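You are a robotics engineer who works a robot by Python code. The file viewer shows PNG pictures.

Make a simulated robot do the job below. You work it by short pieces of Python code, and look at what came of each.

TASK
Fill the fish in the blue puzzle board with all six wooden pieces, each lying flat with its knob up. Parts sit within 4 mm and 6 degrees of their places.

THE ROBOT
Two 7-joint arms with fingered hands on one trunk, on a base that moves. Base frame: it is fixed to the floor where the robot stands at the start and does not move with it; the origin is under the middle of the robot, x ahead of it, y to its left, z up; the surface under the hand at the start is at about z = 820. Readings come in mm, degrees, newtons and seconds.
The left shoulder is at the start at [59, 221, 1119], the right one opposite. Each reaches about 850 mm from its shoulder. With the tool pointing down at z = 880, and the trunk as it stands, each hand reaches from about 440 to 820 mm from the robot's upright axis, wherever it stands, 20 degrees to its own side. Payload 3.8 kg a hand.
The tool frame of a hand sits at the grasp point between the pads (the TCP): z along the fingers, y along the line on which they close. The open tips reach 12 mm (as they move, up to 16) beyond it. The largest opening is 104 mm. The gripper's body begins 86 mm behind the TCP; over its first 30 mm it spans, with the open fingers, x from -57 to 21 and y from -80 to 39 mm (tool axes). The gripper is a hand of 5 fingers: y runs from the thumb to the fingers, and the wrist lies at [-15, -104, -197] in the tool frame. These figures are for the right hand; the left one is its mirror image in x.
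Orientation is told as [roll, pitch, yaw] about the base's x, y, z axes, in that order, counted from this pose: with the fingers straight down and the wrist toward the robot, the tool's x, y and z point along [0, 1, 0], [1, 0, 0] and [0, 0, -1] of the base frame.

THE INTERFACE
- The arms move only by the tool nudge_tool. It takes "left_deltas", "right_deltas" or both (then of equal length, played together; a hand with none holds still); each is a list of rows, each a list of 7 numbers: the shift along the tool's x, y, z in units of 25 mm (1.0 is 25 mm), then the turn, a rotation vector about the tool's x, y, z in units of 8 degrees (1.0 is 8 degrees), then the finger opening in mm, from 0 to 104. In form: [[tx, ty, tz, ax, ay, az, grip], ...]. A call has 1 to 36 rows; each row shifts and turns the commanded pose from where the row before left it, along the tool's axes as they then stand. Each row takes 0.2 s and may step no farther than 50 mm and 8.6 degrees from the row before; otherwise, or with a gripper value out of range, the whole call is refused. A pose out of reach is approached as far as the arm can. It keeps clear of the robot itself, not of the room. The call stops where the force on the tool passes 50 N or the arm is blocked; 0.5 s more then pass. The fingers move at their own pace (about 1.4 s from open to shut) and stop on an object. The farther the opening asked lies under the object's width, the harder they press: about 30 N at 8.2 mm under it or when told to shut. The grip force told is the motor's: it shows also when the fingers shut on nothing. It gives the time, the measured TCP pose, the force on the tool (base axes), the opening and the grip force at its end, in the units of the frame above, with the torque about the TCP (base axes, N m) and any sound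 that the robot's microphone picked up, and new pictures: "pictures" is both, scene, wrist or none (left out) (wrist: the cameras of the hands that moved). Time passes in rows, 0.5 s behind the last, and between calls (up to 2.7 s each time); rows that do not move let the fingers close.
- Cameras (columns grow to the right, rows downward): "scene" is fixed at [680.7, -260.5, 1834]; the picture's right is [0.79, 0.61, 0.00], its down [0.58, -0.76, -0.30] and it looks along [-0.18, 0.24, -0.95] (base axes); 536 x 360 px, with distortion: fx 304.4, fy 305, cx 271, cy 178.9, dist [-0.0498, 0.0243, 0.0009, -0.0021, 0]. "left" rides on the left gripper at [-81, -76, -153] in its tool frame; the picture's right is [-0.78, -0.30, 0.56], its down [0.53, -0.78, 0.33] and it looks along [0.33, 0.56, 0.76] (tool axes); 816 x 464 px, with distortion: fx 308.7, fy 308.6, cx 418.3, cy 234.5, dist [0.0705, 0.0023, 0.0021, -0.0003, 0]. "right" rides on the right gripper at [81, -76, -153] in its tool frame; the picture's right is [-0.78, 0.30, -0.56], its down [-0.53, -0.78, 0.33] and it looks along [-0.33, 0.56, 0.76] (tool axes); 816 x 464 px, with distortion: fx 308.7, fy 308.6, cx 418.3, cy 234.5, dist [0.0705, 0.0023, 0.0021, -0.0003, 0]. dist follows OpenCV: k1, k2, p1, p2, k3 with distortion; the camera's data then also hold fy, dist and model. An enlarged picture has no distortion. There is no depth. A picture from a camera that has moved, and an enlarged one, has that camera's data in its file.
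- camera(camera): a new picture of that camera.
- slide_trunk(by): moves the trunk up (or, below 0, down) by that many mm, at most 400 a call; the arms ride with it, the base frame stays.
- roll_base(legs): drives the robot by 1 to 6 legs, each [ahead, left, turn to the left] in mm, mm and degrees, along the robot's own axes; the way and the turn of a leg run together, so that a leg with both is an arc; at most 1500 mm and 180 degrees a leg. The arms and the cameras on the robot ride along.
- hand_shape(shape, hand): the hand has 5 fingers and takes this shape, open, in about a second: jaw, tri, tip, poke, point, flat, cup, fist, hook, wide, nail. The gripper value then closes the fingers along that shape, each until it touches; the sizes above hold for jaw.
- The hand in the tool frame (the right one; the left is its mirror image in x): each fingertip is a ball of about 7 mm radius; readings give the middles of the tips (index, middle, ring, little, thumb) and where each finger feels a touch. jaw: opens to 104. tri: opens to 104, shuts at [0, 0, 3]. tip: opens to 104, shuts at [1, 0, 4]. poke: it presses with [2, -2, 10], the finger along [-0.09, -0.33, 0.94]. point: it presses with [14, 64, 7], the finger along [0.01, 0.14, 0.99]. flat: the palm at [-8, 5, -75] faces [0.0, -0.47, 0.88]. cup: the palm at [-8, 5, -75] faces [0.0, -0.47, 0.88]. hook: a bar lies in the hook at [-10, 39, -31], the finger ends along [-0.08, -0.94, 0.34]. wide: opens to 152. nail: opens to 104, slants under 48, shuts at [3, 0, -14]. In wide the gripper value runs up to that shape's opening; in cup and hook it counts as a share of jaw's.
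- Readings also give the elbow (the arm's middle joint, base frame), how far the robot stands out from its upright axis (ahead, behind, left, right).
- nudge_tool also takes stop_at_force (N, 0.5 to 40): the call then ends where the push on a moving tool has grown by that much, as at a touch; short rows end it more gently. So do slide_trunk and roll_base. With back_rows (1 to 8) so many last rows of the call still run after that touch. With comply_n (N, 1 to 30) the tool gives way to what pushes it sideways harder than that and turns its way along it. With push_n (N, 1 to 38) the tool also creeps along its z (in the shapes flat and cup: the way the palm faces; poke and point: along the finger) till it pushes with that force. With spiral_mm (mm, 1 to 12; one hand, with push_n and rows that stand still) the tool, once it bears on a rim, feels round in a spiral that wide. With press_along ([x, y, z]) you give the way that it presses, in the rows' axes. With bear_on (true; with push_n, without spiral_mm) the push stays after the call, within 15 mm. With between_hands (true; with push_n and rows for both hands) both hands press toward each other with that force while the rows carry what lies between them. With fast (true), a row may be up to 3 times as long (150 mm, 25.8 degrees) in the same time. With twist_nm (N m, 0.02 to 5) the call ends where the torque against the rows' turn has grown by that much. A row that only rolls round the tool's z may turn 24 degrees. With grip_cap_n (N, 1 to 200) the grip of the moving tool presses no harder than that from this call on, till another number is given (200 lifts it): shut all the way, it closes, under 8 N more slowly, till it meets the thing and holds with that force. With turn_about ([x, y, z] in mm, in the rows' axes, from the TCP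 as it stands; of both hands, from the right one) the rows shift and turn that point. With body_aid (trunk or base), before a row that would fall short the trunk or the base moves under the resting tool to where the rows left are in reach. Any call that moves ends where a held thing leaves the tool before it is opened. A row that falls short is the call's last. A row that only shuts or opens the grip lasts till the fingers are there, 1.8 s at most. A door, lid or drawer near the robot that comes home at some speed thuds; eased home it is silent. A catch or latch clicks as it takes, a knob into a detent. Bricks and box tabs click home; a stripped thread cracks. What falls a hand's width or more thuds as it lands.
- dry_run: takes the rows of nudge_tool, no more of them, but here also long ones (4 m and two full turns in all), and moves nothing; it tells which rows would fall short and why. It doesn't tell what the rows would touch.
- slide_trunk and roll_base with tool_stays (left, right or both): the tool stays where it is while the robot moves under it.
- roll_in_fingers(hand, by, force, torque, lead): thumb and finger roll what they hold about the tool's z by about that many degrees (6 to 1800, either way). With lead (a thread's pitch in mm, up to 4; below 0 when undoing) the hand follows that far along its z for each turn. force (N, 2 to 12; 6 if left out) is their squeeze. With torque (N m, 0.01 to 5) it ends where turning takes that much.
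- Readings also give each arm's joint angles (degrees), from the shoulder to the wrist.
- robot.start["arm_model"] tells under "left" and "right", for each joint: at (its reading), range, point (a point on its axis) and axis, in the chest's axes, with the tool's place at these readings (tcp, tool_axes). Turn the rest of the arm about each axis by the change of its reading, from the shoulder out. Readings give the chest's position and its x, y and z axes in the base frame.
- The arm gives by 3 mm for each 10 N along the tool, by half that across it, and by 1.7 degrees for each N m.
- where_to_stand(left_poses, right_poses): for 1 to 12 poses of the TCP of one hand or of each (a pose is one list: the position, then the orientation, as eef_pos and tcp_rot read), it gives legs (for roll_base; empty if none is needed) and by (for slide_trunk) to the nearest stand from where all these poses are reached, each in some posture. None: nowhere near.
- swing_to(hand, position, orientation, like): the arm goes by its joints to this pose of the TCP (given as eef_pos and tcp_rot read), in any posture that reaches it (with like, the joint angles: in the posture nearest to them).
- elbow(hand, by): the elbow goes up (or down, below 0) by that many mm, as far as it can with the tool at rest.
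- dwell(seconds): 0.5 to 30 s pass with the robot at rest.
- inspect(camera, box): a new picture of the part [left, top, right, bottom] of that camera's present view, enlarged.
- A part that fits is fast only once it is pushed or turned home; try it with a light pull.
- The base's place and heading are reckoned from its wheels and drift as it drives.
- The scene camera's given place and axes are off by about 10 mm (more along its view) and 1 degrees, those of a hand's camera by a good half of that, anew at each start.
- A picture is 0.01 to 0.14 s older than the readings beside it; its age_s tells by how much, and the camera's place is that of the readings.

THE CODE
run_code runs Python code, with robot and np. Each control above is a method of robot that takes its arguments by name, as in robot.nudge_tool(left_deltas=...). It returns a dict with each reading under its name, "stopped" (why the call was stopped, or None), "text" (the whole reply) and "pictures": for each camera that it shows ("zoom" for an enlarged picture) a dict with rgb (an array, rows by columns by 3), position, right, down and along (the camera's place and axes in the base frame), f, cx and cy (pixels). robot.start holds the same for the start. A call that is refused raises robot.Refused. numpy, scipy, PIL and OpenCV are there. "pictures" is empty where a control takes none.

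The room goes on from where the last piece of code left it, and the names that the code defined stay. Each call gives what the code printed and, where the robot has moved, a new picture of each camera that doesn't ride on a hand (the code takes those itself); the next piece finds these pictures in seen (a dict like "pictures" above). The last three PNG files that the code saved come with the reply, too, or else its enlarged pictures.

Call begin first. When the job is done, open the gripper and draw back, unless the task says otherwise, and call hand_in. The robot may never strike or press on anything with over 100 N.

Request:
begin()

```text
The code runs in /workdir/runs/start0.
time: 0.0
left_eef_pos: [465.6, 294.6, 1053.8]
left_tcp_rot: [0.0, -0.1, 0.0]
left_ft_force: [0.0, -0.2, -0.7]
left_ft_torque: [-0.01, 0.01, 0.04]
left_grip_width: 103.7
left_grip_force: 0.0
left_shape: jaw
left_fingertips: [[-5.7, 57.7, 3.0], [11.0, 59.1, 4.1], [27.9, 59.9, 0.0], [42.8, 57.2, -18.9], [0.3, -59.0, 2.3]]
left_joint angles: [48.6, 46.5, -1.0, 125.4, 52.8, -114.4, 28.2]
left_elbow: [209.7, 432.6, 980.3]
right_eef_pos: [476.8, -142.2, 1074.4]
right_tcp_rot: [0.0, 0.0, 0.0]
right_ft_force: [0.2, -0.3, -0.3]
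right_ft_torque: [-0.01, -0.02, 0.01]
right_grip_width: 103.5
right_grip_force: 0.0
right_shape: jaw
right_fingertips: [[5.9, 57.7, 3.1], [-10.8, 58.8, 3.7], [-28.7, 59.3, -0.2], [-43.3, 57.2, -18.7], [-0.5, -59.0, 1.7]]
right_joint angles: [84.5, 45.0, -45.8, 122.6, 61.0, -108.9, 58.6]
right_elbow: [278.5, -414.0, 1080.6]
trunk travel left (down, up): [-200.0, 256.0]
robot x, y, heading: [-0.7, 0.1, -0.1]
stands out: [552.0, 317.0, 511.0, 488.0]
chest position: [20.3, -0.2, 1133.1]
chest axes: [[0.9851, 0.0, -0.1722], [0.0, 1.0, 0.0], [0.1722, 0.0, 0.9851]]
at 0 s; pictures: scene
```

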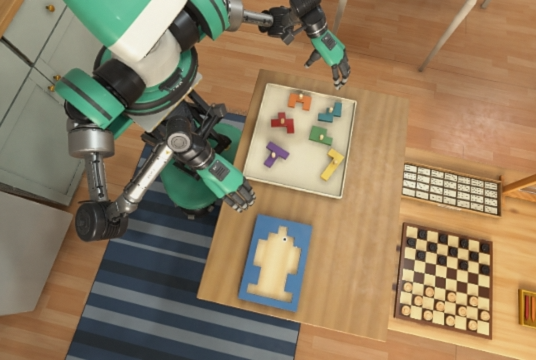

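```python
print(robot.start.keys())
print(robot.start['arm_model'])
from PIL import Image
import cv2
def save(p,name,scale=1):
    im=Image.fromarray(p['rgb'] if isinstance(p,dict) else p)
    if scale!=1: im=im.resize((int(im.width*scale),int(im.height*scale)),Image.LANCZOS)
    im.save(name)
r=robot.inspect(camera='scene',box=[240,75,365,205]); z1=r['pictures']['zoom']; save(z1,'a.png')
print({k:v for k,v in z1.items() if k!='rgb'}, z1['rgb'].shape)
r=robot.inspect(camera='scene',box=[225,205,330,320]); z2=r['pictures']['zoom']; save(z2,'b.png')
print({k:v for k,v in z2.items() if k!='rgb'}, z2['rgb'].shape)
r=robot.camera(camera='right'); p=r['pictures']['right']; save(p,'c.png')
print({k:v for k,v in p.items() if k!='rgb'})
print(r['text'])
```

```text
dict_keys(['stopped', 'text', 'time', 'left_eef_pos', 'left_tcp_rot', 'left_ft_force', 'left_ft_torque', 'left_grip_width', 'left_grip_force', 'left_shape', 'left_fingertips', 'left_joint angles', 'left_elbow', 'right_eef_pos', 'right_tcp_rot', 'right_ft_force', 'right_ft_torque', 'right_grip_width', 'right_grip_force', 'right_shape', 'right_fingertips', 'right_joint angles', 'right_elbow', 'trunk travel left (down, up)', 'robot x, y, heading', 'stands out', 'chest position', 'chest axes', 'pictures', 'arm_model'])
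{'left': {'at': [48.61, 46.48, -0.96, 125.42, 52.8, -114.43, 28.16], 'range': [[-66.0, 170.0], [-23.0, 147.0], [-147.0, 147.0], [2.0, 144.0], [-164.0, 164.0], [-115.0, 115.0], [-172.0, 172.0]], 'point': [[40.7, 152.0, -5.7], [40.7, 221.1, -5.7], [86.0, 284.6, -45.6], [211.4, 432.5, -116.6], [261.2, 404.7, -23.7], [316.2, 308.8, 170.0], [356.4, 308.8, 132.4]], 'axis': [[0.0, -1.0, 0.0], [0.661, 0.0, 0.7504], [-0.5167, -0.7252, 0.4551], [0.533, -0.6884, -0.4919], [-0.2466, 0.4297, -0.8686], [-0.3224, -0.8817, -0.3446], [-0.7301, -0.0002, 0.6833]], 'slides': [False, False, False, False, False, False, False], 'tcp': [453.0, 293.9, -6.3], 'tool_axes': [[-0.0002, 1.0, 0.0001], [0.9851, 0.0001, 0.1719], [0.1719, 0.0001, -0.9851]]}, 'right': {'at': [84.54, 44.99, -45.76, 122.59, 61.04, -108.87, 58.61], 'range': [[-66.0, 170.0], [-23.0, 147.0], [-147.0, 147.0], [2.0, 144.0], [-164.0, 164.0], [-115.0, 115.0], [-172.0, 172.0]], 'point': [[40.7, -152.1, -5.7], [40.7, -221.1, -5.7], [102.4, -283.1, -11.6], [263.2, -412.6, -6.2], [300.4, -337.4, 63.4], [323.0, -157.3, 193.0], [363.2, -157.3, 155.4]], 'axis': [[0.0, -1.0, 0.0], [-0.0948, 0.0, -0.9955], [0.704, -0.707, -0.0671], [-0.4231, -0.4934, 0.7599], [0.1013, 0.8077, 0.5809], [0.583, -0.5213, 0.6232], [0.73, -0.0006, -0.6834]], 'slides': [False, False, False, False, False, False, False], 'tcp': [459.8, -142.4, 16.6], 'tool_axes': [[0.0008, 1.0, 0.0001], [0.9851, -0.0008, 0.1718], [0.1718, -0.0001, -0.9851]]}}
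{'position': array([ 680.7, -260.5, 1834. ]), 'right': array([0.7914, 0.6113, 0.    ]), 'down': array([ 0.5832, -0.755 , -0.2998]), 'along': array([-0.1833,  0.2373, -0.954 ]), 'f': 829.2, 'cx': 180.5, 'cy': 285.9, 'age_s': 0.116} (357, 536, 3)
{'position': array([ 680.7, -260.5, 1834. ]), 'right': array([0.7914, 0.6113, 0.    ]), 'down': array([ 0.5832, -0.755 , -0.2998]), 'along': array([-0.1833,  0.2373, -0.954 ]), 'f': 935.3, 'cx': 247.1, 'cy': -80.0, 'age_s': 0.116} (357, 536, 3)
{'position': array([ 399.4,  -61.2, 1229.2]), 'right': array([ 0.2967, -0.7761,  0.5566]), 'down': array([-0.7769, -0.535 , -0.3319]), 'along': array([ 0.5554, -0.3339, -0.7616]), 'f': 308.7, 'cx': 418.3, 'cy': 234.5, 'fy': 308.6, 'dist': array([ 0.0705,  0.0023,  0.0021, -0.0003,  0.    ]), 'model': 'radial', 'age_s': 0.126}
taken
at 0 s; pictures: a.png, b.png, c.png
```

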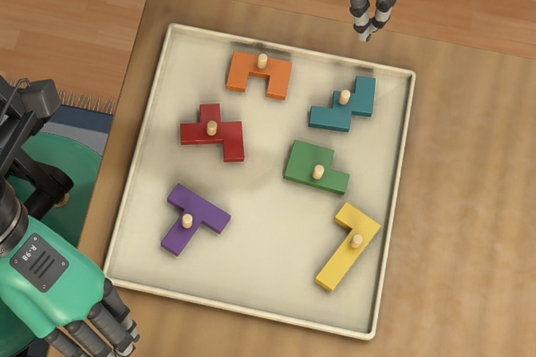

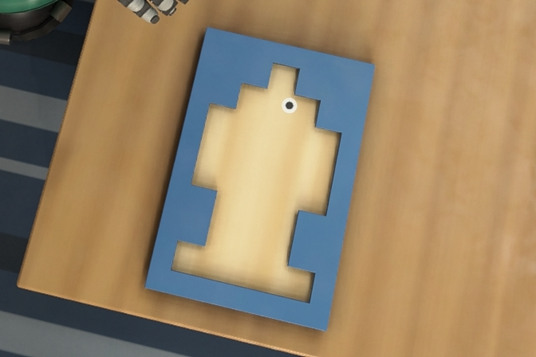

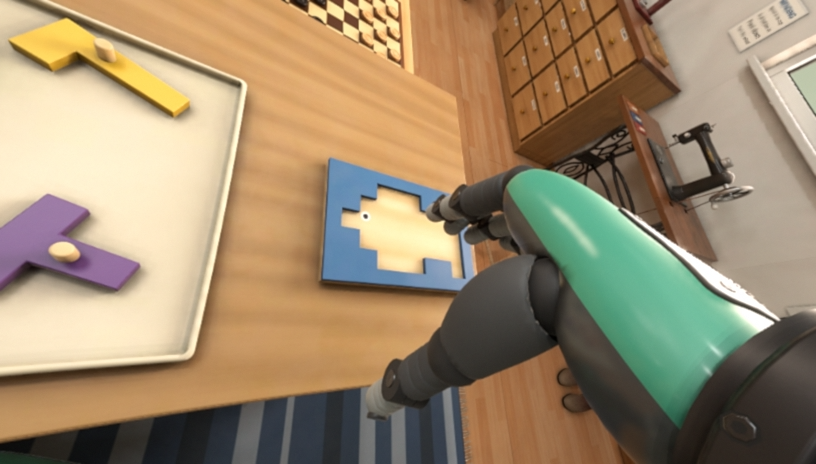

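```python
def ray(p,u,v):
    if 'dist' in p and p['dist'] is not None:
        K=np.array([[p['f'],0,p['cx']],[0,p.get('fy',p['f']),p['cy']],[0,0,1]])
        x,y=cv2.undistortPoints(np.array([[[u,v]]],float),K,np.array(p['dist']))[0,0]
    else:
        x,y=(u-p['cx'])/p['f'],(v-p['cy'])/p['f']
    d=x*p['right']+y*p['down']+p['along']
    return np.array(p['position'],float),d/np.linalg.norm(d)
def bp(p,u,v,z):
    o,d=ray(p,u,v); return o+d*(z-o[2])/d[2]
def proj(p,P):
    P=np.atleast_2d(P)-p['position']
    c=np.stack([P@p['right'],P@p['down'],P@p['along']],1)
    x,y=c[:,0]/c[:,2],c[:,1]/c[:,2]
    if 'dist' in p:
        k1,k2,p1,p2,k3=p['dist']; r2=x*x+y*y; s=1+k1*r2+k2*r2**2+k3*r2**3
        x,y=x*s+2*p1*x*y+p2*(r2+2*x*x), y*s+p1*(r2+2*y*y)+2*p2*x*y
    return np.stack([p['cx']+p['f']*x,p['cy']+p.get('fy',p['f'])*y],1)
def ortho(p,x0,x1,y0,y1,z,s=3):
    # picture: up = +x, left = +y
    xs=np.arange(x1,x0,-1/s); ys=np.arange(y1,y0,-1/s)
    X,Y=np.meshgrid(xs,ys,indexing='ij')
    uv=proj(p,np.stack([X.ravel(),Y.ravel(),np.full(X.size,z)],1)).astype(np.float32)
    return cv2.remap(p['rgb'],uv[:,0].reshape(X.shape),uv[:,1].reshape(X.shape),cv2.INTER_CUBIC)
for n,uv in dict(U=(262,62),Z=(345,97),F=(212,128),P=(318,172),T=(187,220),L=(357,240)).items():
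    print(n,bp(z1,*uv,850).round(1))
for uv in [(208,28),(374,64),(326,331),(146,287),(273,63),(298,68),(171,270),(309,303)]:
    print(uv,bp(z2,*uv,835).round(1))
for uv in [(170,25),(415,72),(373,338),(104,277)]: print(uv,bp(z1,*uv,835).round(1))
save(ortho(z1,400,800,-100,330,835,2),'a.png')
save(ortho(z2,400,800,-520,-100,835,2),'b.png')
r=robot.camera(camera='left'); pl=r['pictures']['left']; save(pl,'c.png')
```

```text
U [384.3 304.4 850. ]
Z [503.9 329.  850. ]
F [390.7 183.  850. ]
P [538.2 216.4 850. ]
T [444.3  59.1 850. ]
L [631.2 169.1 850. ]
(208, 28) [ 530.1 -134.6  835. ]
(374, 64) [694.6 -56.7 835. ]
(326, 331) [ 809.3 -300.   835. ]
(146, 287) [ 643.4 -377.1  835. ]
(273, 63) [ 608.5 -121.8  835. ]
(298, 68) [ 632.9 -109.8  835. ]
(171, 270) [ 653.1 -349.5  835. ]
(309, 303) [ 780.8 -289.6  835. ]
(170, 25) [242.8 282.3 835. ]
(415, 72) [555.4 428.9 835. ]
(373, 338) [718.8  80.2 835. ]
(104, 277) [404.8 -61.9 835. ]
at 0 s; pictures: a.png, b.png, c.png
```

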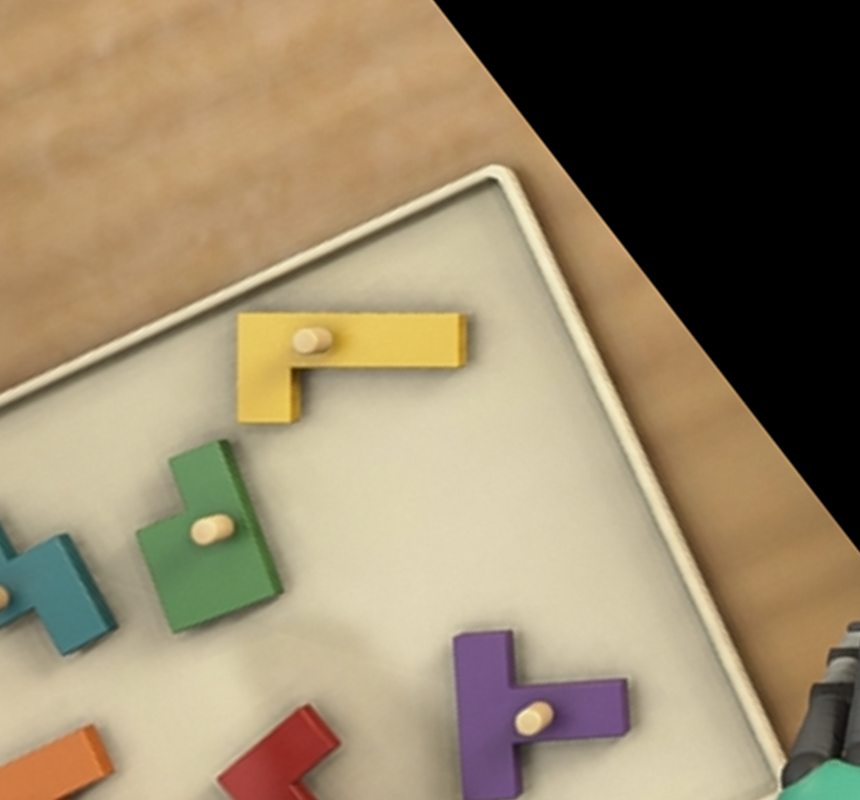

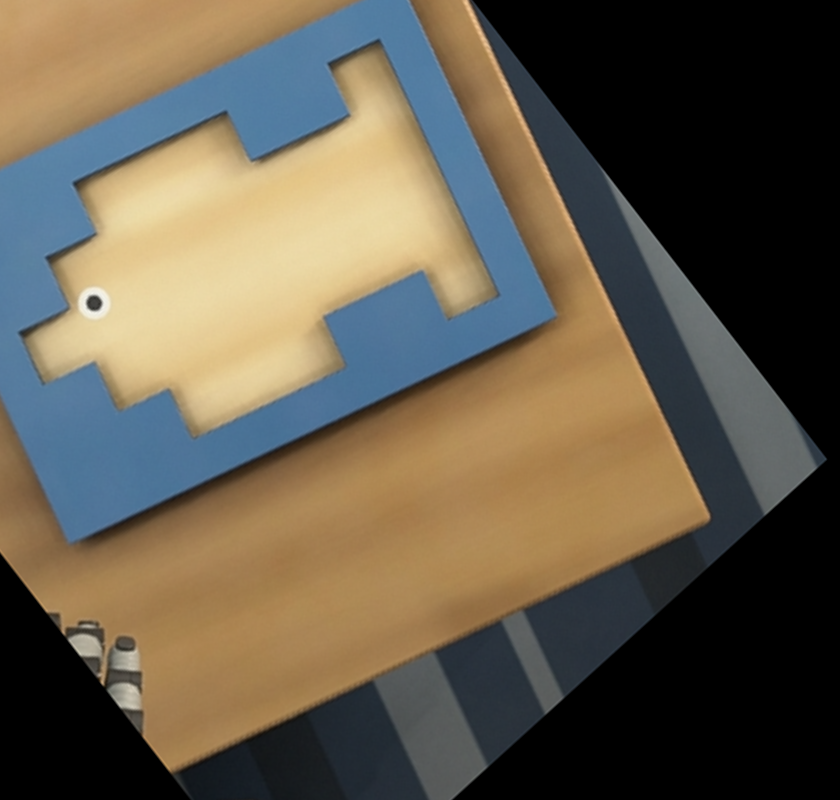

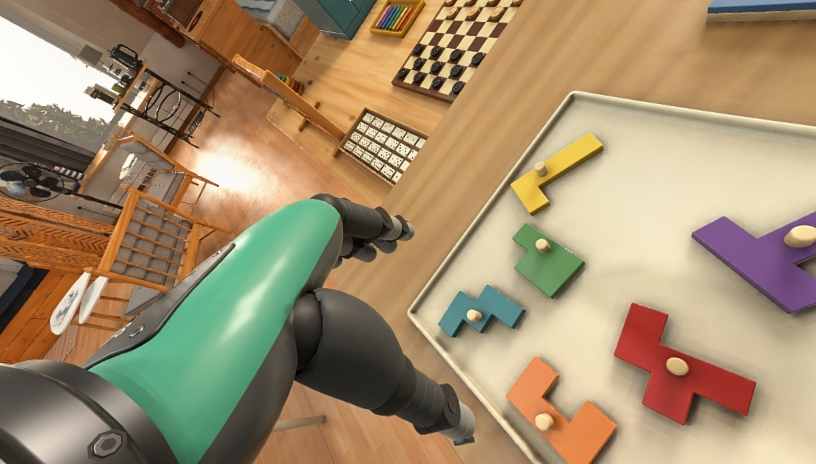

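```python
def zoom(cam,box):
    return robot.inspect(camera=cam,box=[int(round(b)) for b in box])['pictures']['zoom']
za=zoom('scene',[258,86,348,146]); zb=zoom('scene',[258,124,348,184]); zc=zoom('scene',[230,208,320,268]); zd=zoom('scene',[225,255,315,315])
save(np.vstack([np.hstack([za['rgb'],zb['rgb']]),np.hstack([zc['rgb'],zd['rgb']])]),'a.png',1.3)
save(ortho(z1,300,700,0,400,835,2.2),'b.png')
save(ortho(pl,300,700,0,400,835,2.2),'c.png')
```

```text
at 0 s; pictures: a.png, b.png, c.png
```

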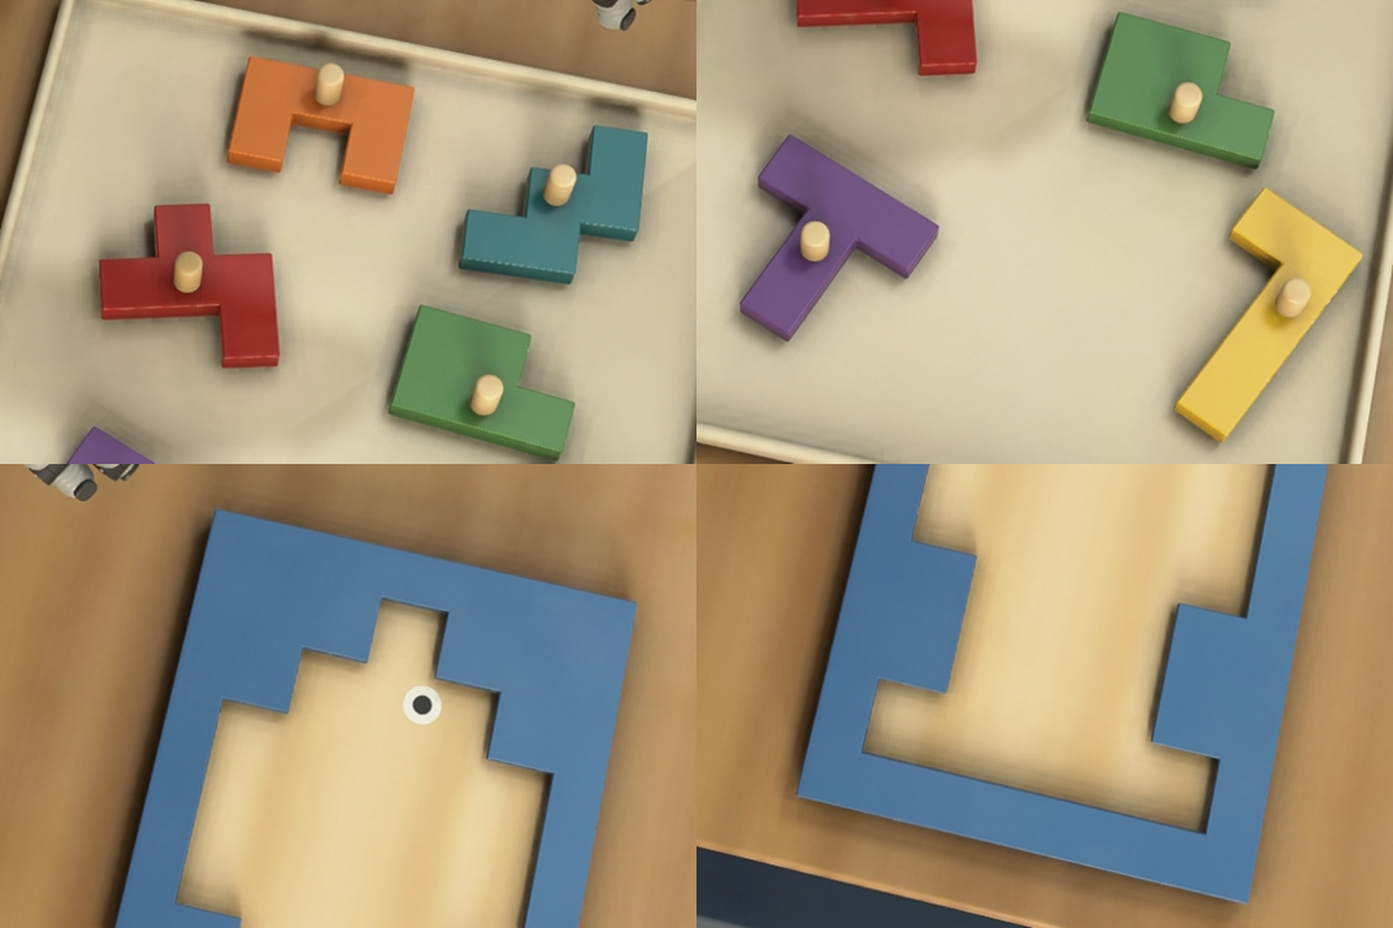

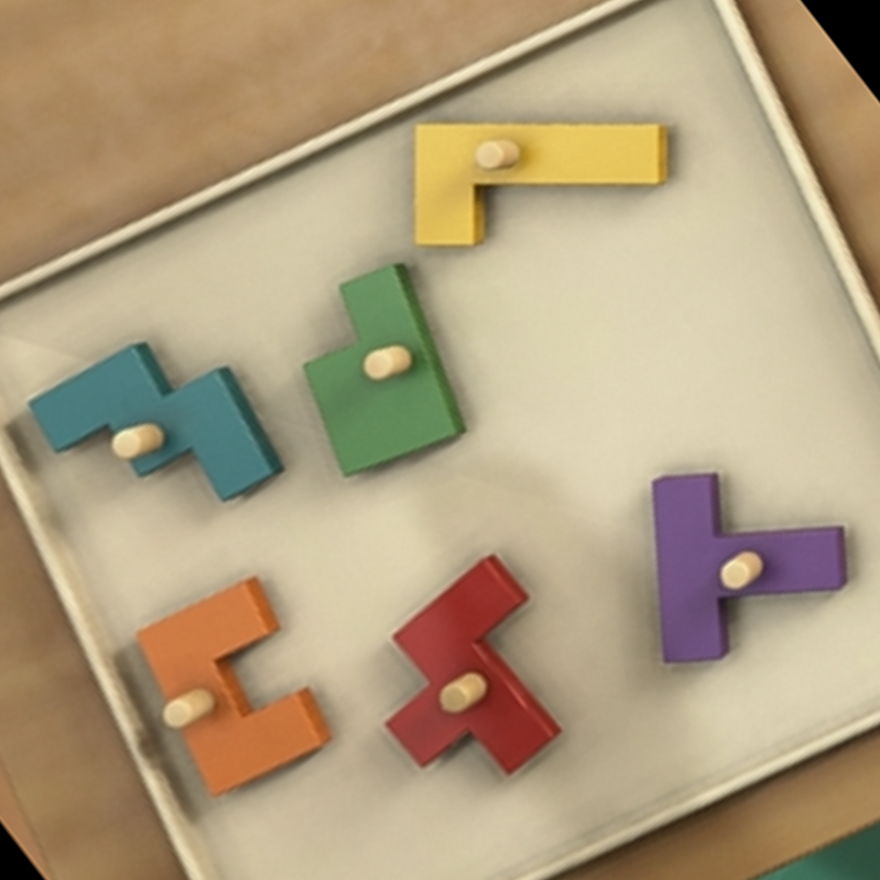

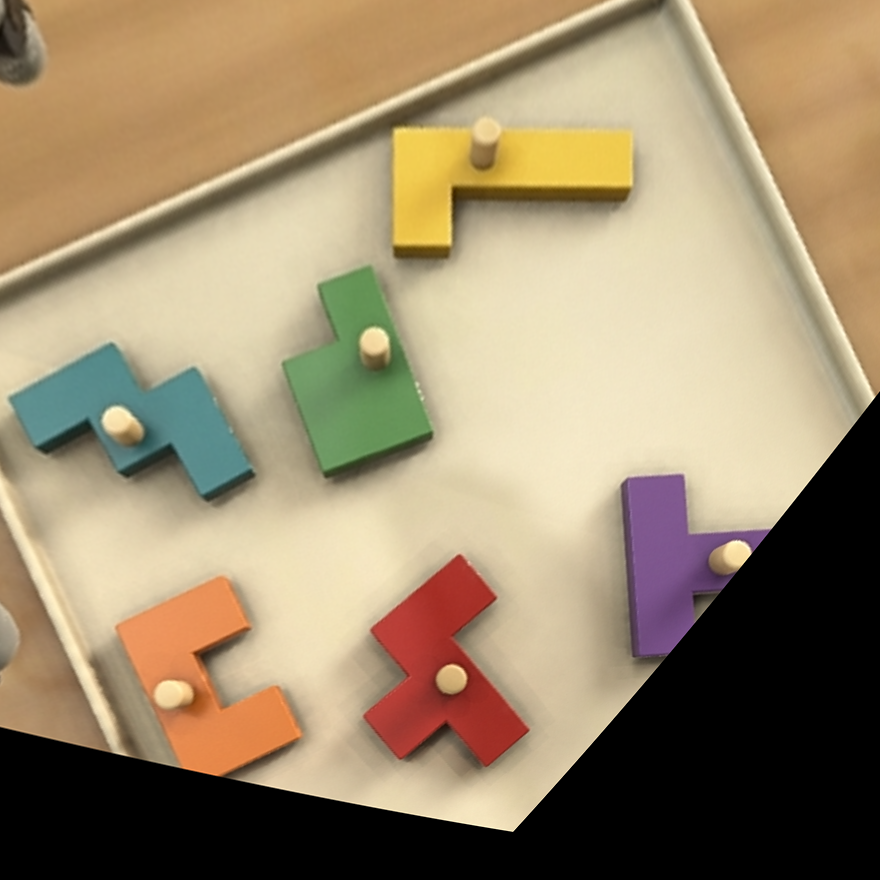

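```python
PC=dict(L=[(-1,0),(0,0),(1,0),(2,0),(-1,-1)],
P=[(-1,0),(0,0),(-1,1),(0,1),(1,0)],
T=[(-1,-1),(-1,0),(-1,1),(0,0),(1,0)],
U=[(-1,0),(0,0),(1,0),(-1,-1),(1,-1)],
F=[(0,1),(-1,0),(0,0),(1,0),(1,-1)],
W=[(-1,-1),(0,-1),(0,0),(1,0),(1,1)])
BW=[0,1,2,2,2,1,1,2]
BC=[(a,-i) for i,w in enumerate(BW) for a in range(-w,w+1)]
def rot(c,k):
    for _ in range(k%4): c=[(-b,a) for a,b in c]
    return c
sols=[]
def solve(free,left,cur):
    if not left: sols.append(dict(cur)); return
    t=min(free)
    for n in left:
        for k in range(4):
            c=rot(PC[n],k); m=min(c); o=(t[0]-m[0],t[1]-m[1])
            cs={(a+o[0],b+o[1]) for a,b in c}
            if cs<=free: solve(free-cs,[x for x in left if x!=n],cur+[(n,(k,o))])
solve(set(BC),list(PC),[])
for s in sols:
    print(s); g={}
    for n,(k,o) in s.items():
        for a,b in rot(PC[n],k): g[(a+o[0],b+o[1])]=n if (a,b)==(0,0) else n.lower()
    for b in range(0,-8,-1): print(' '.join(g.get((a,b),'.') for a in range(-2,3)))
```

```text
{'W': (0, (-1, -6)), 'P': (3, (-2, -3)), 'L': (0, (0, -4)), 'F': (0, (0, -1)), 'T': (1, (1, -6)), 'U': (2, (1, -3))}
. . f . .
. f F f .
p p u f u
P p u U u
p l L l l
. l w t .
. W w T .
w w t t t
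at 0 s; pictures: none, as the robot has not moved
```

```python
from scipy.spatial.transform import Rotation as Rot
from scipy.optimize import least_squares
R0=np.array([[0,1,0],[1,0,0],[0,0,-1]],float).T
def Rm(rpy): return Rot.from_euler('xyz',rpy,degrees=True).as_matrix()@R0
S=dict(robot.start)
def upd(r):
    for k,v in r.items():
        if k not in('pictures',): S[k]=v
    return r
def pose(h='right'): return np.array(S[h+'_eef_pos'],float),Rm(S[h+'_tcp_rot'])
AM=robot.start['arm_model']
def fk(q,h='right',chest=None):
    m=AM[h]; R=np.eye(3); t=np.zeros(3); pts=[]
    for i in range(7):
        p=np.array(m['point'][i]); pts.append(R@p+t)
        Ri=Rot.from_rotvec(np.array(m['axis'][i])*np.radians(q[i]-m['at'][i])).as_matrix()
        t=t+R@(p-Ri@p); R=R@Ri
    cp,cA=chest if chest is not None else (np.array(S['chest position']),np.array(S['chest axes']).T)
    return cp+cA@(R@np.array(m['tcp'])+t), cA@R@np.array(m['tool_axes']).T, [cp+cA@p for p in pts]
def ik(P,R,q0,h='right',chest=None,mar=3):
    rg=np.array(AM[h]['range']); lo,hi=rg[:,0]+mar,rg[:,1]-mar
    q0=np.clip(q0,lo+.01,hi-.01)
    def f(q):
        p,r,_=fk(q,h,chest); return np.r_[p-P,Rot.from_matrix(r@R.T).as_rotvec()*300,(q-q0)*0.002]
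    s=least_squares(f,q0,bounds=(lo,hi),max_nfev=40)
    return s.x,np.linalg.norm(s.fun[:6])
print(fk(S['right_joint angles'])[:2])
import time
t0=time.time()
pts=dict(U=(382,308),W=(503,336),F=(390,188),P=(540,222),T=(445,65),L=(630,175),bF=(640,-150),bP=(612,-226),bU=(690,-190),bW=(675,-290),bT=(725,-265))
for n,(x,y) in pts.items():
    ok=[]
    for sg in (1,-1):
        q=np.array(S['right_joint angles'])
        for yaw in range(30,30+sg*181,sg*15):
            q2,e=ik(np.array([x,y,855]),Rm([0,0,yaw]),q)
            if e<1: ok.append(yaw); q=q2
    print(n,sorted(set(ok)))
print(time.time()-t0)
```

```text
(array([ 476.07756878, -142.78674033, 1069.76247488]), array([[ 0.00121521,  1.0000049 , -0.00120912],
       [ 0.99999885, -0.00121133, -0.00127323],
       [-0.00121371, -0.00120766, -1.00000451]]))
U [45, 60, 75, 90, 105]
W []
F [-30, -15, 0, 15, 30, 45, 60, 75, 90, 105, 120, 135, 150, 165]
P [0, 15, 30, 45, 60, 75, 90]
T [-90, -75, -60, -45, -30, -15, 0, 15, 30, 45, 60, 75, 90, 105, 120, 135, 150, 165, 180, 195, 210]
L [0, 15, 30, 45, 60]
bF [-105, -90, -75, -60, -45, -30, -15, 0, 15, 30, 45, 60, 75, 90]
bP [-120, -105, -90, -75, -60, -45, -30, -15, 0, 15, 30, 45, 60, 75, 90, 105]
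bU [-75, -60, -45, -30, -15, 0, 15, 30, 45, 60]
bW [-90, -75, -60, -45, -30, -15, 0, 15, 30, 45, 60]
bT [-60, -45, -30, -15, 0, 15, 30, 45]
22.576247930526733
at 0 s; pictures: none, as the robot has not moved
```

```python
ims=[]
for sh in ['tri','tip']:
    r=upd(robot.hand_shape(shape=sh,hand='right')); print(sh,r['right_fingertips'])
    for g in (30,13):
        r=upd(robot.nudge_tool(right_deltas=[[0,0,0,0,0,0,g]]*2,pictures='wrist')); print(g,r['right_grip_width'],r['right_fingertips'])
        ims.append(r['pictures']['right']['rgb'])
save(np.vstack([np.hstack(ims[:2]),np.hstack(ims[2:])]),'a.png')
print(r['text'])
```

```text
tri [[9.1, 58.1, 3.3], [-9.0, 59.3, 3.6], [-24.5, -8.5, -49.5], [-37.0, -8.2, -56.1], [-0.5, -59.0, 1.7]]
30 29.2 [[8.2, 21.5, 3.8], [-9.2, 22.7, 4.1], [-24.5, -7.0, -55.2], [-36.1, -7.9, -62.0], [-0.1, -21.8, 2.7]]
13 12.3 [[9.2, 13.1, 4.5], [-9.3, 13.3, 4.4], [-24.5, -7.0, -55.7], [-36.8, -7.8, -62.0], [0.2, -13.4, 2.8]]
tip [[0.9, 58.2, 2.1], [-9.0, -5.6, -44.0], [-24.5, -7.0, -55.7], [-36.8, -7.8, -62.0], [-0.5, -58.1, 1.9]]
30 26.3 [[0.3, 22.1, 3.8], [-8.7, -3.7, -46.7], [-24.8, -6.9, -55.2], [-36.9, -7.5, -62.1], [0.3, -22.8, 3.4]]
13 9.8 [[0.2, 13.2, 5.2], [-8.7, -3.7, -46.7], [-24.3, -6.9, -56.4], [-36.9, -7.5, -62.1], [0.4, -15.7, 2.4]]
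time: 9.4
left_eef_pos: [465.4, 292.5, 1058.3]
left_tcp_rot: [0.0, -0.1, 0.0]
left_ft_force: [0.4, -0.7, -0.1]
left_mean force: [0.0, -0.15, 0.22]
left_ft_torque: [-0.03, -0.01, 0.01]
left_grip_width: 103.7
left_grip_force: 0.0
left_shape: jaw
left_fingertips: [[-5.7, 57.7, 3.0], [11.0, 59.1, 4.1], [27.9, 59.9, 0.0], [42.8, 57.2, -18.9], [0.3, -59.0, 2.3]]
left_joint angles: [49.8, 46.4, -1.4, 125.0, 53.1, -115.0, 28.2]
left_elbow: [209.3, 430.6, 983.7]
right_eef_pos: [474.7, -141.8, 1073.8]
right_tcp_rot: [0.0, 0.1, 0.0]
right_ft_force: [0.4, 0.2, 0.0]
right_mean force: [0.02, 0.12, -0.06]
right_ft_torque: [-0.03, -0.01, 0.01]
right_grip_width: 9.8
right_grip_force: 0.0
right_shape: tip
right_fingertips: [[0.2, 13.2, 5.2], [-8.7, -3.7, -46.7], [-24.3, -6.9, -56.4], [-36.9, -7.5, -62.1], [0.4, -15.7, 2.4]]
right_joint angles: [84.4, 45.0, -45.8, 122.7, 61.0, -108.9, 58.7]
right_elbow: [277.9, -415.2, 1081.4]
right joints allow a turn about the tool's z of: [140.0, -200.0]
trunk travel left (down, up): [-200.0, 256.0]
robot x, y, heading: [-0.7, 0.1, -0.1]
stands out: [542.0, 317.0, 511.0, 488.0]
chest position: [20.2, -0.2, 1133.1]
chest axes: [[0.9851, 0.0, -0.1721], [0.0, 1.0, 0.0], [0.1721, 0.0, 0.9851]]
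at 9 s; pictures: scene, a.png
```

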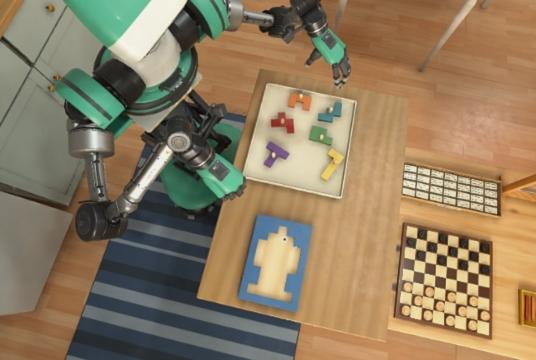

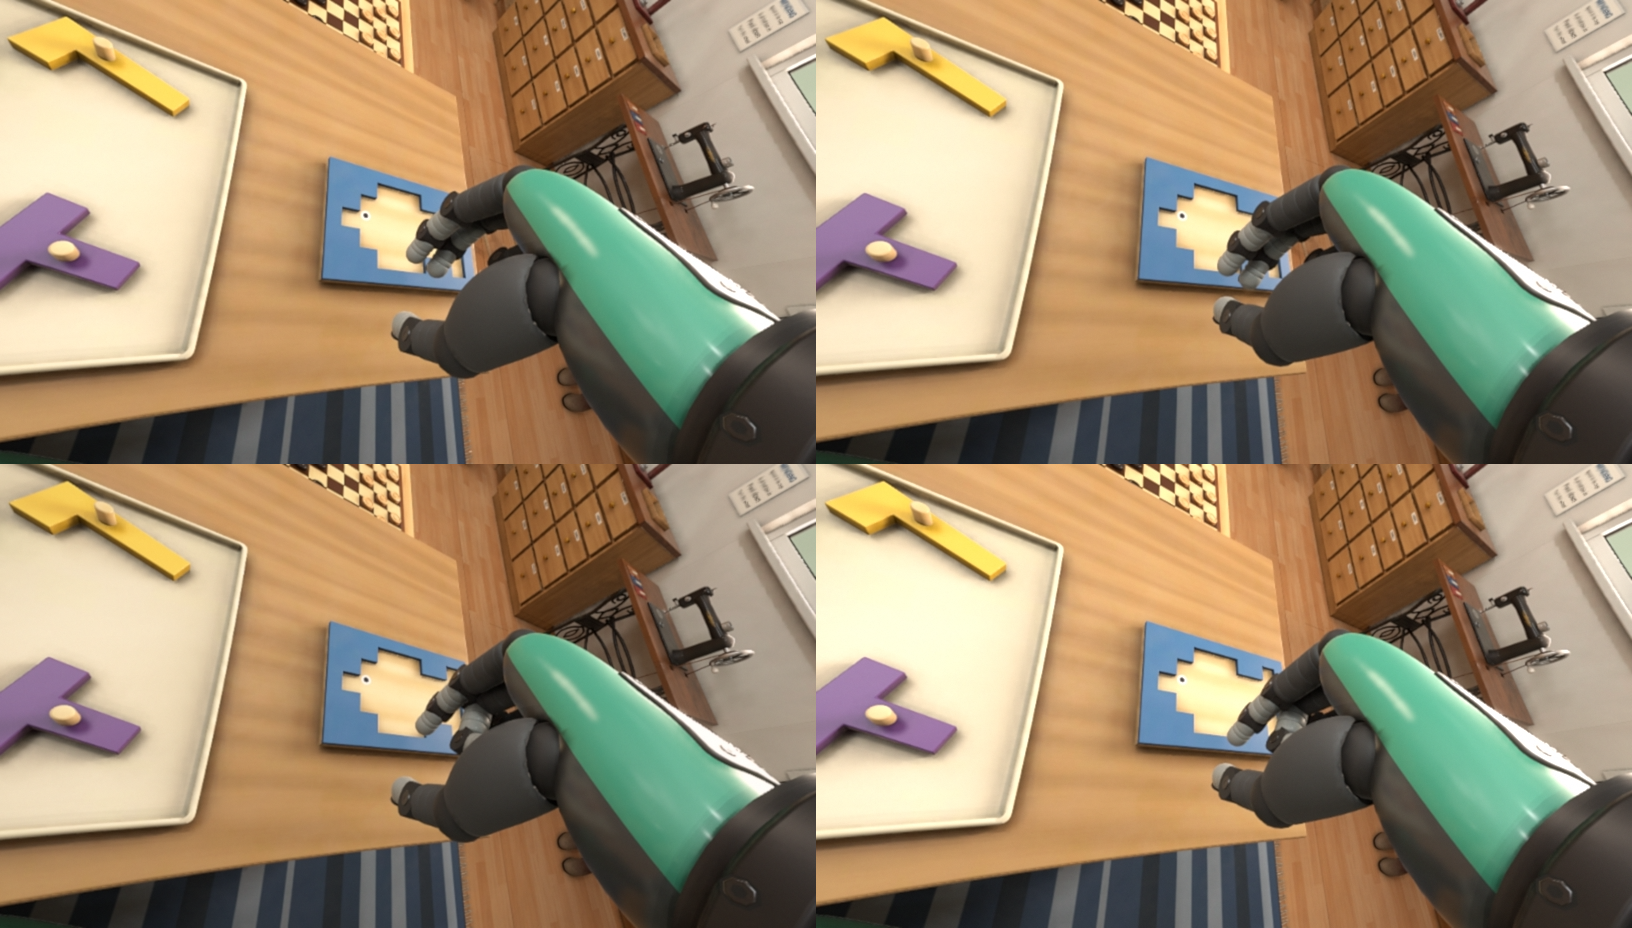

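```python
sc=robot.camera(camera='scene')['pictures']['scene']
print({k:v for k,v in sc.items() if k!='rgb'})
for uv in [(261,69),(197,297),(408,97),(388,342)]:
    p=bp(sc,*uv,820); print(uv,p.round(), (p[0]*.904+p[1]*.427).round(), (-p[0]*.427+p[1]*.904).round())
for uv in [(165,190),(190,215),(215,205),(235,125),(95,90),(70,200),(337,30),(422,70)]: print(uv,bp(sc,*uv,0).round(),bp(sc,*uv,250).round())
save(zoom('scene',[100,60,310,240]),'a.png',2)
r=robot.camera(camera='left'); save(r['pictures']['left'],'b.png')
```

```text
{'position': array([ 680.7, -260.5, 1834. ]), 'right': array([0.7914, 0.6113, 0.    ]), 'down': array([ 0.5832, -0.755 , -0.2998]), 'along': array([-0.1833,  0.2373, -0.954 ]), 'f': 304.4, 'cx': 271.0, 'cy': 178.9, 'fy': 305.0, 'dist': array([-0.0498,  0.0243,  0.0009, -0.0021,  0.    ]), 'model': 'radial', 'age_s': 0.108}
(261, 69) [176. 329. 820.] 299.0 222.0
(197, 297) [ 539. -456.  820.] 293.0 -643.0
(408, 97) [703. 580. 820.] 883.0 224.0
(388, 342) [1084. -200.  820.] 895.0 -644.0
(165, 190) [-153. -268.    0.] [ -39. -267.  250.]
(190, 215) [  78. -289.    0.] [ 160. -285.  250.]
(215, 205) [ 158. -148.    0.] [ 230. -163.  250.]
(235, 125) [-94. 347.   0.] [ 12. 265. 250.]
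(95, 90) [-1057.   -43.    -0.] [-821.  -72.  250.]
(70, 200) [-584. -683.    0.] [-411. -625.  250.]
(337, 30) [   3. 1439.    0.] [  95. 1207.  250.]
(422, 70) [ 691. 1523.    0.] [ 690. 1280.  250.]
at 9 s; pictures: a.png, b.png
```

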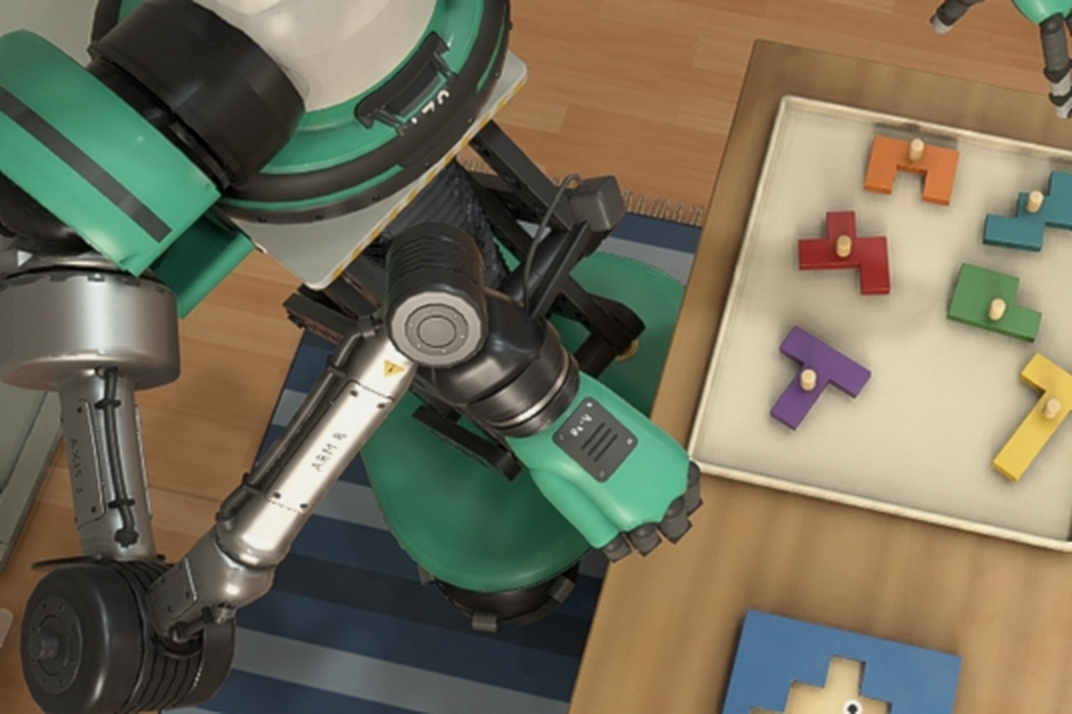

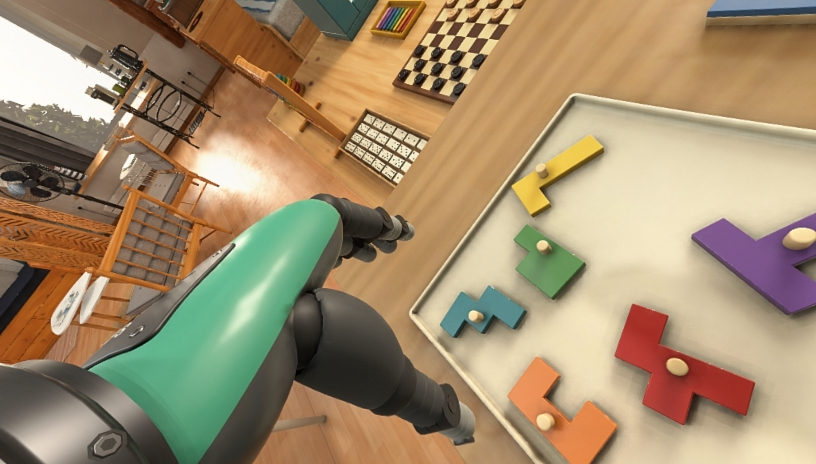

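```python
def Rz(d): return Rot.from_euler('z',d,degrees=True).as_matrix()
cp,cA=np.array(S['chest position']),np.array(S['chest axes']).T
for hd in (25,):
  ch=(Rz(hd)@cp,Rz(hd)@cA)
  for n,(x,y) in pts.items():
    ok=[]
    for sg in (1,-1):
        q=np.array(S['right_joint angles'])
        for yaw in range(30,30+sg*181,sg*15):
            q2,e=ik(np.array([x,y,855]),Rm([0,0,yaw]),q,chest=ch)
            if e<1: ok.append(yaw); q=q2
            elif ok and yaw!=30 and (yaw-sg*15) in ok: break
    print(hd,n,min(ok) if ok else None,max(ok) if ok else None)
```

```text
25 U -45 180
25 W -15 120
25 F -45 210
25 P -75 150
25 T -60 210
25 L -60 120
25 bF -135 195
25 bP -120 195
25 bU -135 120
25 bW -135 105
25 bT -120 75
at 9 s; pictures: none, as the robot has not moved
```

```python
r=upd(robot.roll_base(legs=[[0,0,25]])); print(r['text'])
```

```text
time: 11.2
left_eef_pos: [295.4, 464.6, 1058.2]
left_tcp_rot: [-0.1, 0.0, 25.4]
left_ft_force: [-0.5, -0.7, 0.2]
left_ft_torque: [0.01, -0.02, 0.0]
left_grip_width: 103.7
left_grip_force: 0.1
left_shape: jaw
left_fingertips: [[-5.7, 57.7, 3.0], [11.0, 59.1, 4.1], [27.9, 59.9, 0.0], [42.8, 57.2, -18.9], [0.3, -59.0, 2.3]]
left_joint angles: [49.8, 46.4, -1.3, 125.0, 53.1, -115.0, 28.2]
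left_elbow: [4.0, 479.1, 984.5]
right_eef_pos: [490.7, 75.1, 1074.4]
right_tcp_rot: [0.0, 0.1, 25.3]
right_ft_force: [1.8, 0.6, -0.4]
right_ft_torque: [0.02, 0.0, 0.0]
right_grip_width: 9.8
right_grip_force: 0.1
right_shape: tip
right_fingertips: [[0.8, 13.2, 4.1], [-8.7, -3.7, -46.7], [-24.3, -6.9, -56.4], [-36.9, -7.5, -62.1], [0.4, -15.7, 2.4]]
right_joint angles: [84.4, 45.0, -45.8, 122.7, 61.0, -108.9, 58.7]
right_elbow: [427.4, -253.5, 1078.4]
trunk travel left (down, up): [-200.0, 256.0]
robot x, y, heading: [-2.5, -0.6, 25.3]
stands out: [542.0, 364.0, 510.0, 488.0]
chest position: [17.9, 7.9, 1132.3]
chest axes: [[0.89, 0.4221, -0.1722], [-0.4284, 0.9036, 0.0004], [0.1558, 0.0734, 0.9851]]
at 11 s; pictures: scene
```

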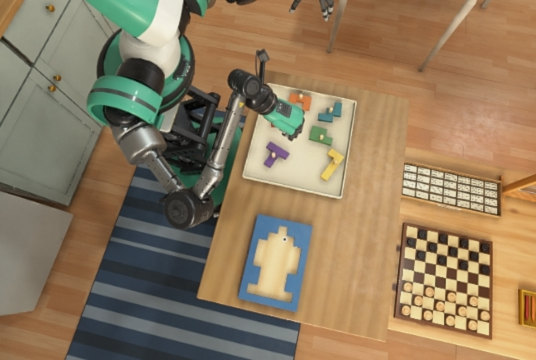

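```python
G=dict(g=30)
def rows_to(P,R,g=None,step=30,astep=7,p0=None,R0_=None,ease=True):
    if p0 is None: p0,R0_=pose()
    g=G['g'] if g is None else g
    P=np.array(P,float); rv=Rot.from_matrix(R@R0_.T).as_rotvec()
    n=max(1,int(np.ceil(max(np.linalg.norm(P-p0)/step,np.degrees(np.linalg.norm(rv))/astep))))
    ts=np.linspace(0,1,n+1)
    if ease and n>=3:
        w=np.r_[.3,.7,np.ones(n-2),.7,.3]; ts=np.r_[0,np.cumsum(w)]/w.sum()
    rows=[]; pp,Rp=p0,R0_
    for t in ts[1:]:
        p=p0+(P-p0)*t; Rr=Rot.from_rotvec(rv*t).as_matrix()@R0_
        rows.append([*(Rp.T@(p-pp)/25),*(np.degrees(Rot.from_matrix(Rp.T@Rr).as_rotvec())/8),g]); pp,Rp=p,Rr
    return [[float(x) for x in r] for r in rows]
def st(r=None):
    print('t',S['time'],'pos',S['right_eef_pos'],'rot',S['right_tcp_rot'],'F',S['right_ft_force'],'w',S['right_grip_width'],'gf',S['right_grip_force'],'stop',S['stopped'])
def go(P,rpy,g=None,step=30,astep=7,quiet=False,**kw):
    if np.isscalar(rpy): rpy=[0,0,rpy]
    R=Rm(rpy) if np.ndim(rpy)==1 else rpy
    if g is not None: G['g']=g
    rows=rows_to(P,R,step=step,astep=astep)
    for i in range(0,len(rows),36):
        r=upd(robot.nudge_tool(right_deltas=rows[i:i+36],**kw))
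        if r['stopped']: break
    if not quiet or r['stopped']: st()
    return r
def shot(box=None):
    r=robot.camera(camera='right') if box is None else robot.inspect(camera='right',box=[int(round(b)) for b in box])
    p=dict(r['pictures']['right' if box is None else 'zoom']); p['tp'],p['tR']=pose(); return p
print(robot.dry_run(right_deltas=rows_to([640,-200,960],Rm([0,0,25])))['text'])
r=go([640,-200,960],25)
print(r['text'])
p=shot(); save(p,'a.png')
print({k:v for k,v in p.items() if k!='rgb'})
print(p['tR'].T@(p['position']-p['tp']), p['tR'].T@p['right'], p['tR'].T@p['down'], p['tR'].T@p['along'])
```

```text
every row is in reach
right fingertips at the last pose, as now bent (base frame): [[652.0, -194.0, 961.0], [640.0, -209.0, 1012.0], [644.0, -225.0, 1021.0], [648.0, -235.0, 1027.0], [626.0, -206.0, 962.0]]
t 15.1 pos [639.6, -198.7, 963.6] rot [0.0, 0.1, 25.3] F [0.2, 0.7, 0.7] w 24.3 gf 0.0 stop None
time: 15.1
left_eef_pos: [295.6, 464.7, 1063.0]
left_tcp_rot: [-0.1, 0.0, 25.3]
left_ft_force: [0.1, 0.4, 0.3]
left_ft_torque: [-0.03, 0.01, 0.03]
left_grip_width: 103.7
left_grip_force: 0.1
left_shape: jaw
left_fingertips: [[-5.7, 57.7, 3.0], [11.0, 59.1, 4.1], [27.9, 59.9, 0.0], [42.8, 57.2, -18.9], [0.3, -59.0, 2.3]]
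left_joint angles: [50.8, 46.4, -1.7, 124.6, 53.3, -115.5, 28.3]
left_elbow: [10.4, 483.6, 987.9]
right_eef_pos: [639.6, -198.7, 963.6]
right_tcp_rot: [0.0, 0.1, 25.3]
right_ft_force: [0.2, 0.7, 0.7]
right_ft_torque: [0.01, 0.0, -0.05]
right_grip_width: 24.3
right_grip_force: 0.0
right_shape: tip
right_fingertips: [[-0.2, 21.9, 4.9], [-8.7, -3.7, -46.7], [-24.3, -6.9, -56.4], [-36.9, -7.5, -62.1], [0.1, -22.2, 3.1]]
right_joint angles: [56.7, 96.9, -44.2, 108.0, 85.8, -55.3, 16.0]
right_elbow: [276.1, -437.2, 1146.6]
right joints allow a turn about the tool's z of: [80.0, -110.0]
trunk travel left (down, up): [-200.0, 256.0]
robot x, y, heading: [-2.5, -0.6, 25.2]
stands out: [542.0, 364.0, 510.0, 574.0]
chest position: [17.5, 8.2, 1132.6]
chest axes: [[0.8906, 0.4211, -0.1717], [-0.4274, 0.9041, 0.0], [0.1553, 0.0734, 0.9851]]
{'position': array([ 534.8, -158. , 1117.3]), 'right': array([ 0.5993, -0.5751,  0.5568]), 'down': array([-0.4751, -0.8154, -0.3307]), 'along': array([ 0.6442, -0.0663, -0.7619]), 'f': 308.7, 'cx': 418.3, 'cy': 234.5, 'fy': 308.6, 'dist': array([ 0.0705,  0.0023,  0.0021, -0.0003,  0.    ]), 'model': 'radial', 'age_s': 0.109, 'tp': array([ 639.6, -198.7,  963.6]), 'tR': array([[-4.27357863e-01,  9.04081173e-01, -1.57792092e-03],
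       [ 9.04082550e-01,  4.27357212e-01, -7.45879801e-04],
       [ 0.00000000e+00, -1.74532837e-03, -9.99998477e-01]])}
[  81.58326385  -77.62252532 -153.5647571 ] [-0.77605344  0.29507092 -0.55731584] [-0.53415119 -0.77741886  0.33205736] [-0.33524461  0.55540507  0.76093179]
at 15 s; pictures: scene, a.png
```

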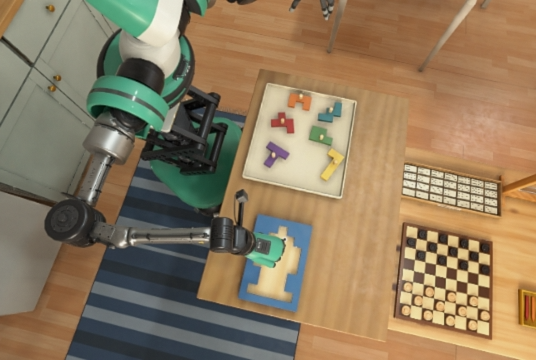

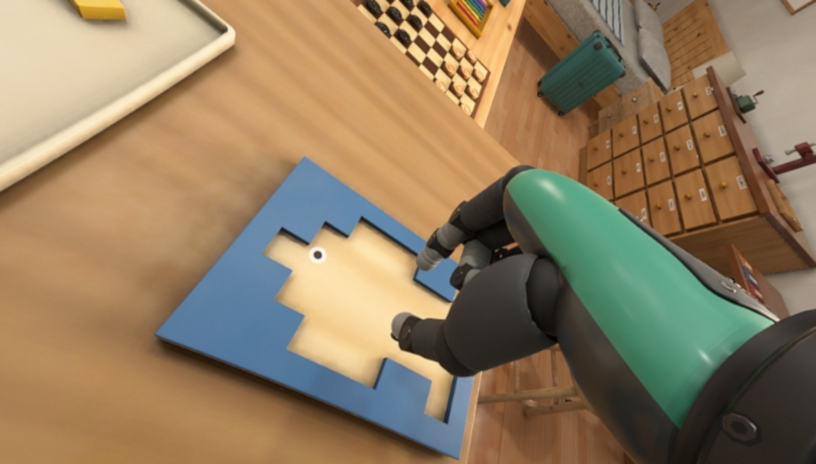

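```python
def rel(p): return (p['tR'].T@(p['position']-p['tp'])).round(2)
for i in range(2):
    r=upd(robot.dwell(seconds=1)); st(); print(S['left_eef_pos'],S['chest position'],rel(shot()))
for i in range(3):
    r=go([640,-200,960],25,pictures='wrist'); p=dict(r['pictures']['right']); p['tp'],p['tR']=pose(); print(S['left_eef_pos'],S['chest position'],rel(p),rel(shot()))
for i in range(2):
    r=upd(robot.nudge_tool(right_deltas=[[0,0,0,0,0,0,30]]*3)); st(); print(S['left_eef_pos'],rel(shot()))
```

```text
t 16.1 pos [639.8, -198.9, 963.7] rot [0.0, 0.0, 25.3] F [-0.7, -0.2, 0.6] w 24.3 gf 0.0 stop None
[295.6, 464.7, 1063.0] [17.5, 8.2, 1132.6] [  81.76  -77.49 -153.7 ]
t 17.1 pos [639.8, -198.9, 963.7] rot [0.0, 0.0, 25.3] F [-0.4, 0.2, 0.2] w 24.3 gf 0.1 stop None
[295.6, 464.7, 1063.0] [17.5, 8.2, 1132.6] [  81.72  -77.4  -153.7 ]
t 17.6 pos [638.2, -200.6, 959.9] rot [0.0, 0.1, 24.7] F [-1.5, 0.3, -0.5] w 24.3 gf 0.1 stop None
[295.7, 464.7, 1062.9] [17.5, 8.2, 1132.5] [  80.39  -76.22 -153.47] [  80.39  -76.22 -153.47]
t 18.1 pos [640.2, -199.1, 960.0] rot [0.1, 0.2, 24.9] F [0.1, 0.0, 0.3] w 24.3 gf 0.1 stop None
[295.7, 464.7, 1062.9] [17.6, 8.2, 1132.5] [  81.09  -76.8  -154.19] [  81.09  -76.8  -154.19]
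t 18.6 pos [642.6, -200.3, 960.6] rot [0.0, -0.4, 25.3] F [0.6, 0.4, 0.5] w 24.3 gf 0.0 stop None
[295.7, 464.7, 1062.9] [17.5, 8.2, 1132.6] [  81.17  -78.69 -153.75] [  81.17  -78.69 -153.75]
t 19.3 pos [642.6, -200.2, 960.5] rot [0.1, -0.4, 25.3] F [0.1, 0.5, -0.8] w 24.3 gf 0.1 stop None
[295.6, 464.7, 1063.0] [  81.31  -78.64 -153.61]
t 20.0 pos [642.6, -200.2, 960.5] rot [0.1, -0.4, 25.3] F [0.3, -1.1, 0.0] w 24.3 gf 0.1 stop None
[295.6, 464.7, 1063.0] [  81.31  -78.64 -153.61]
at 20 s; pictures: scene
```

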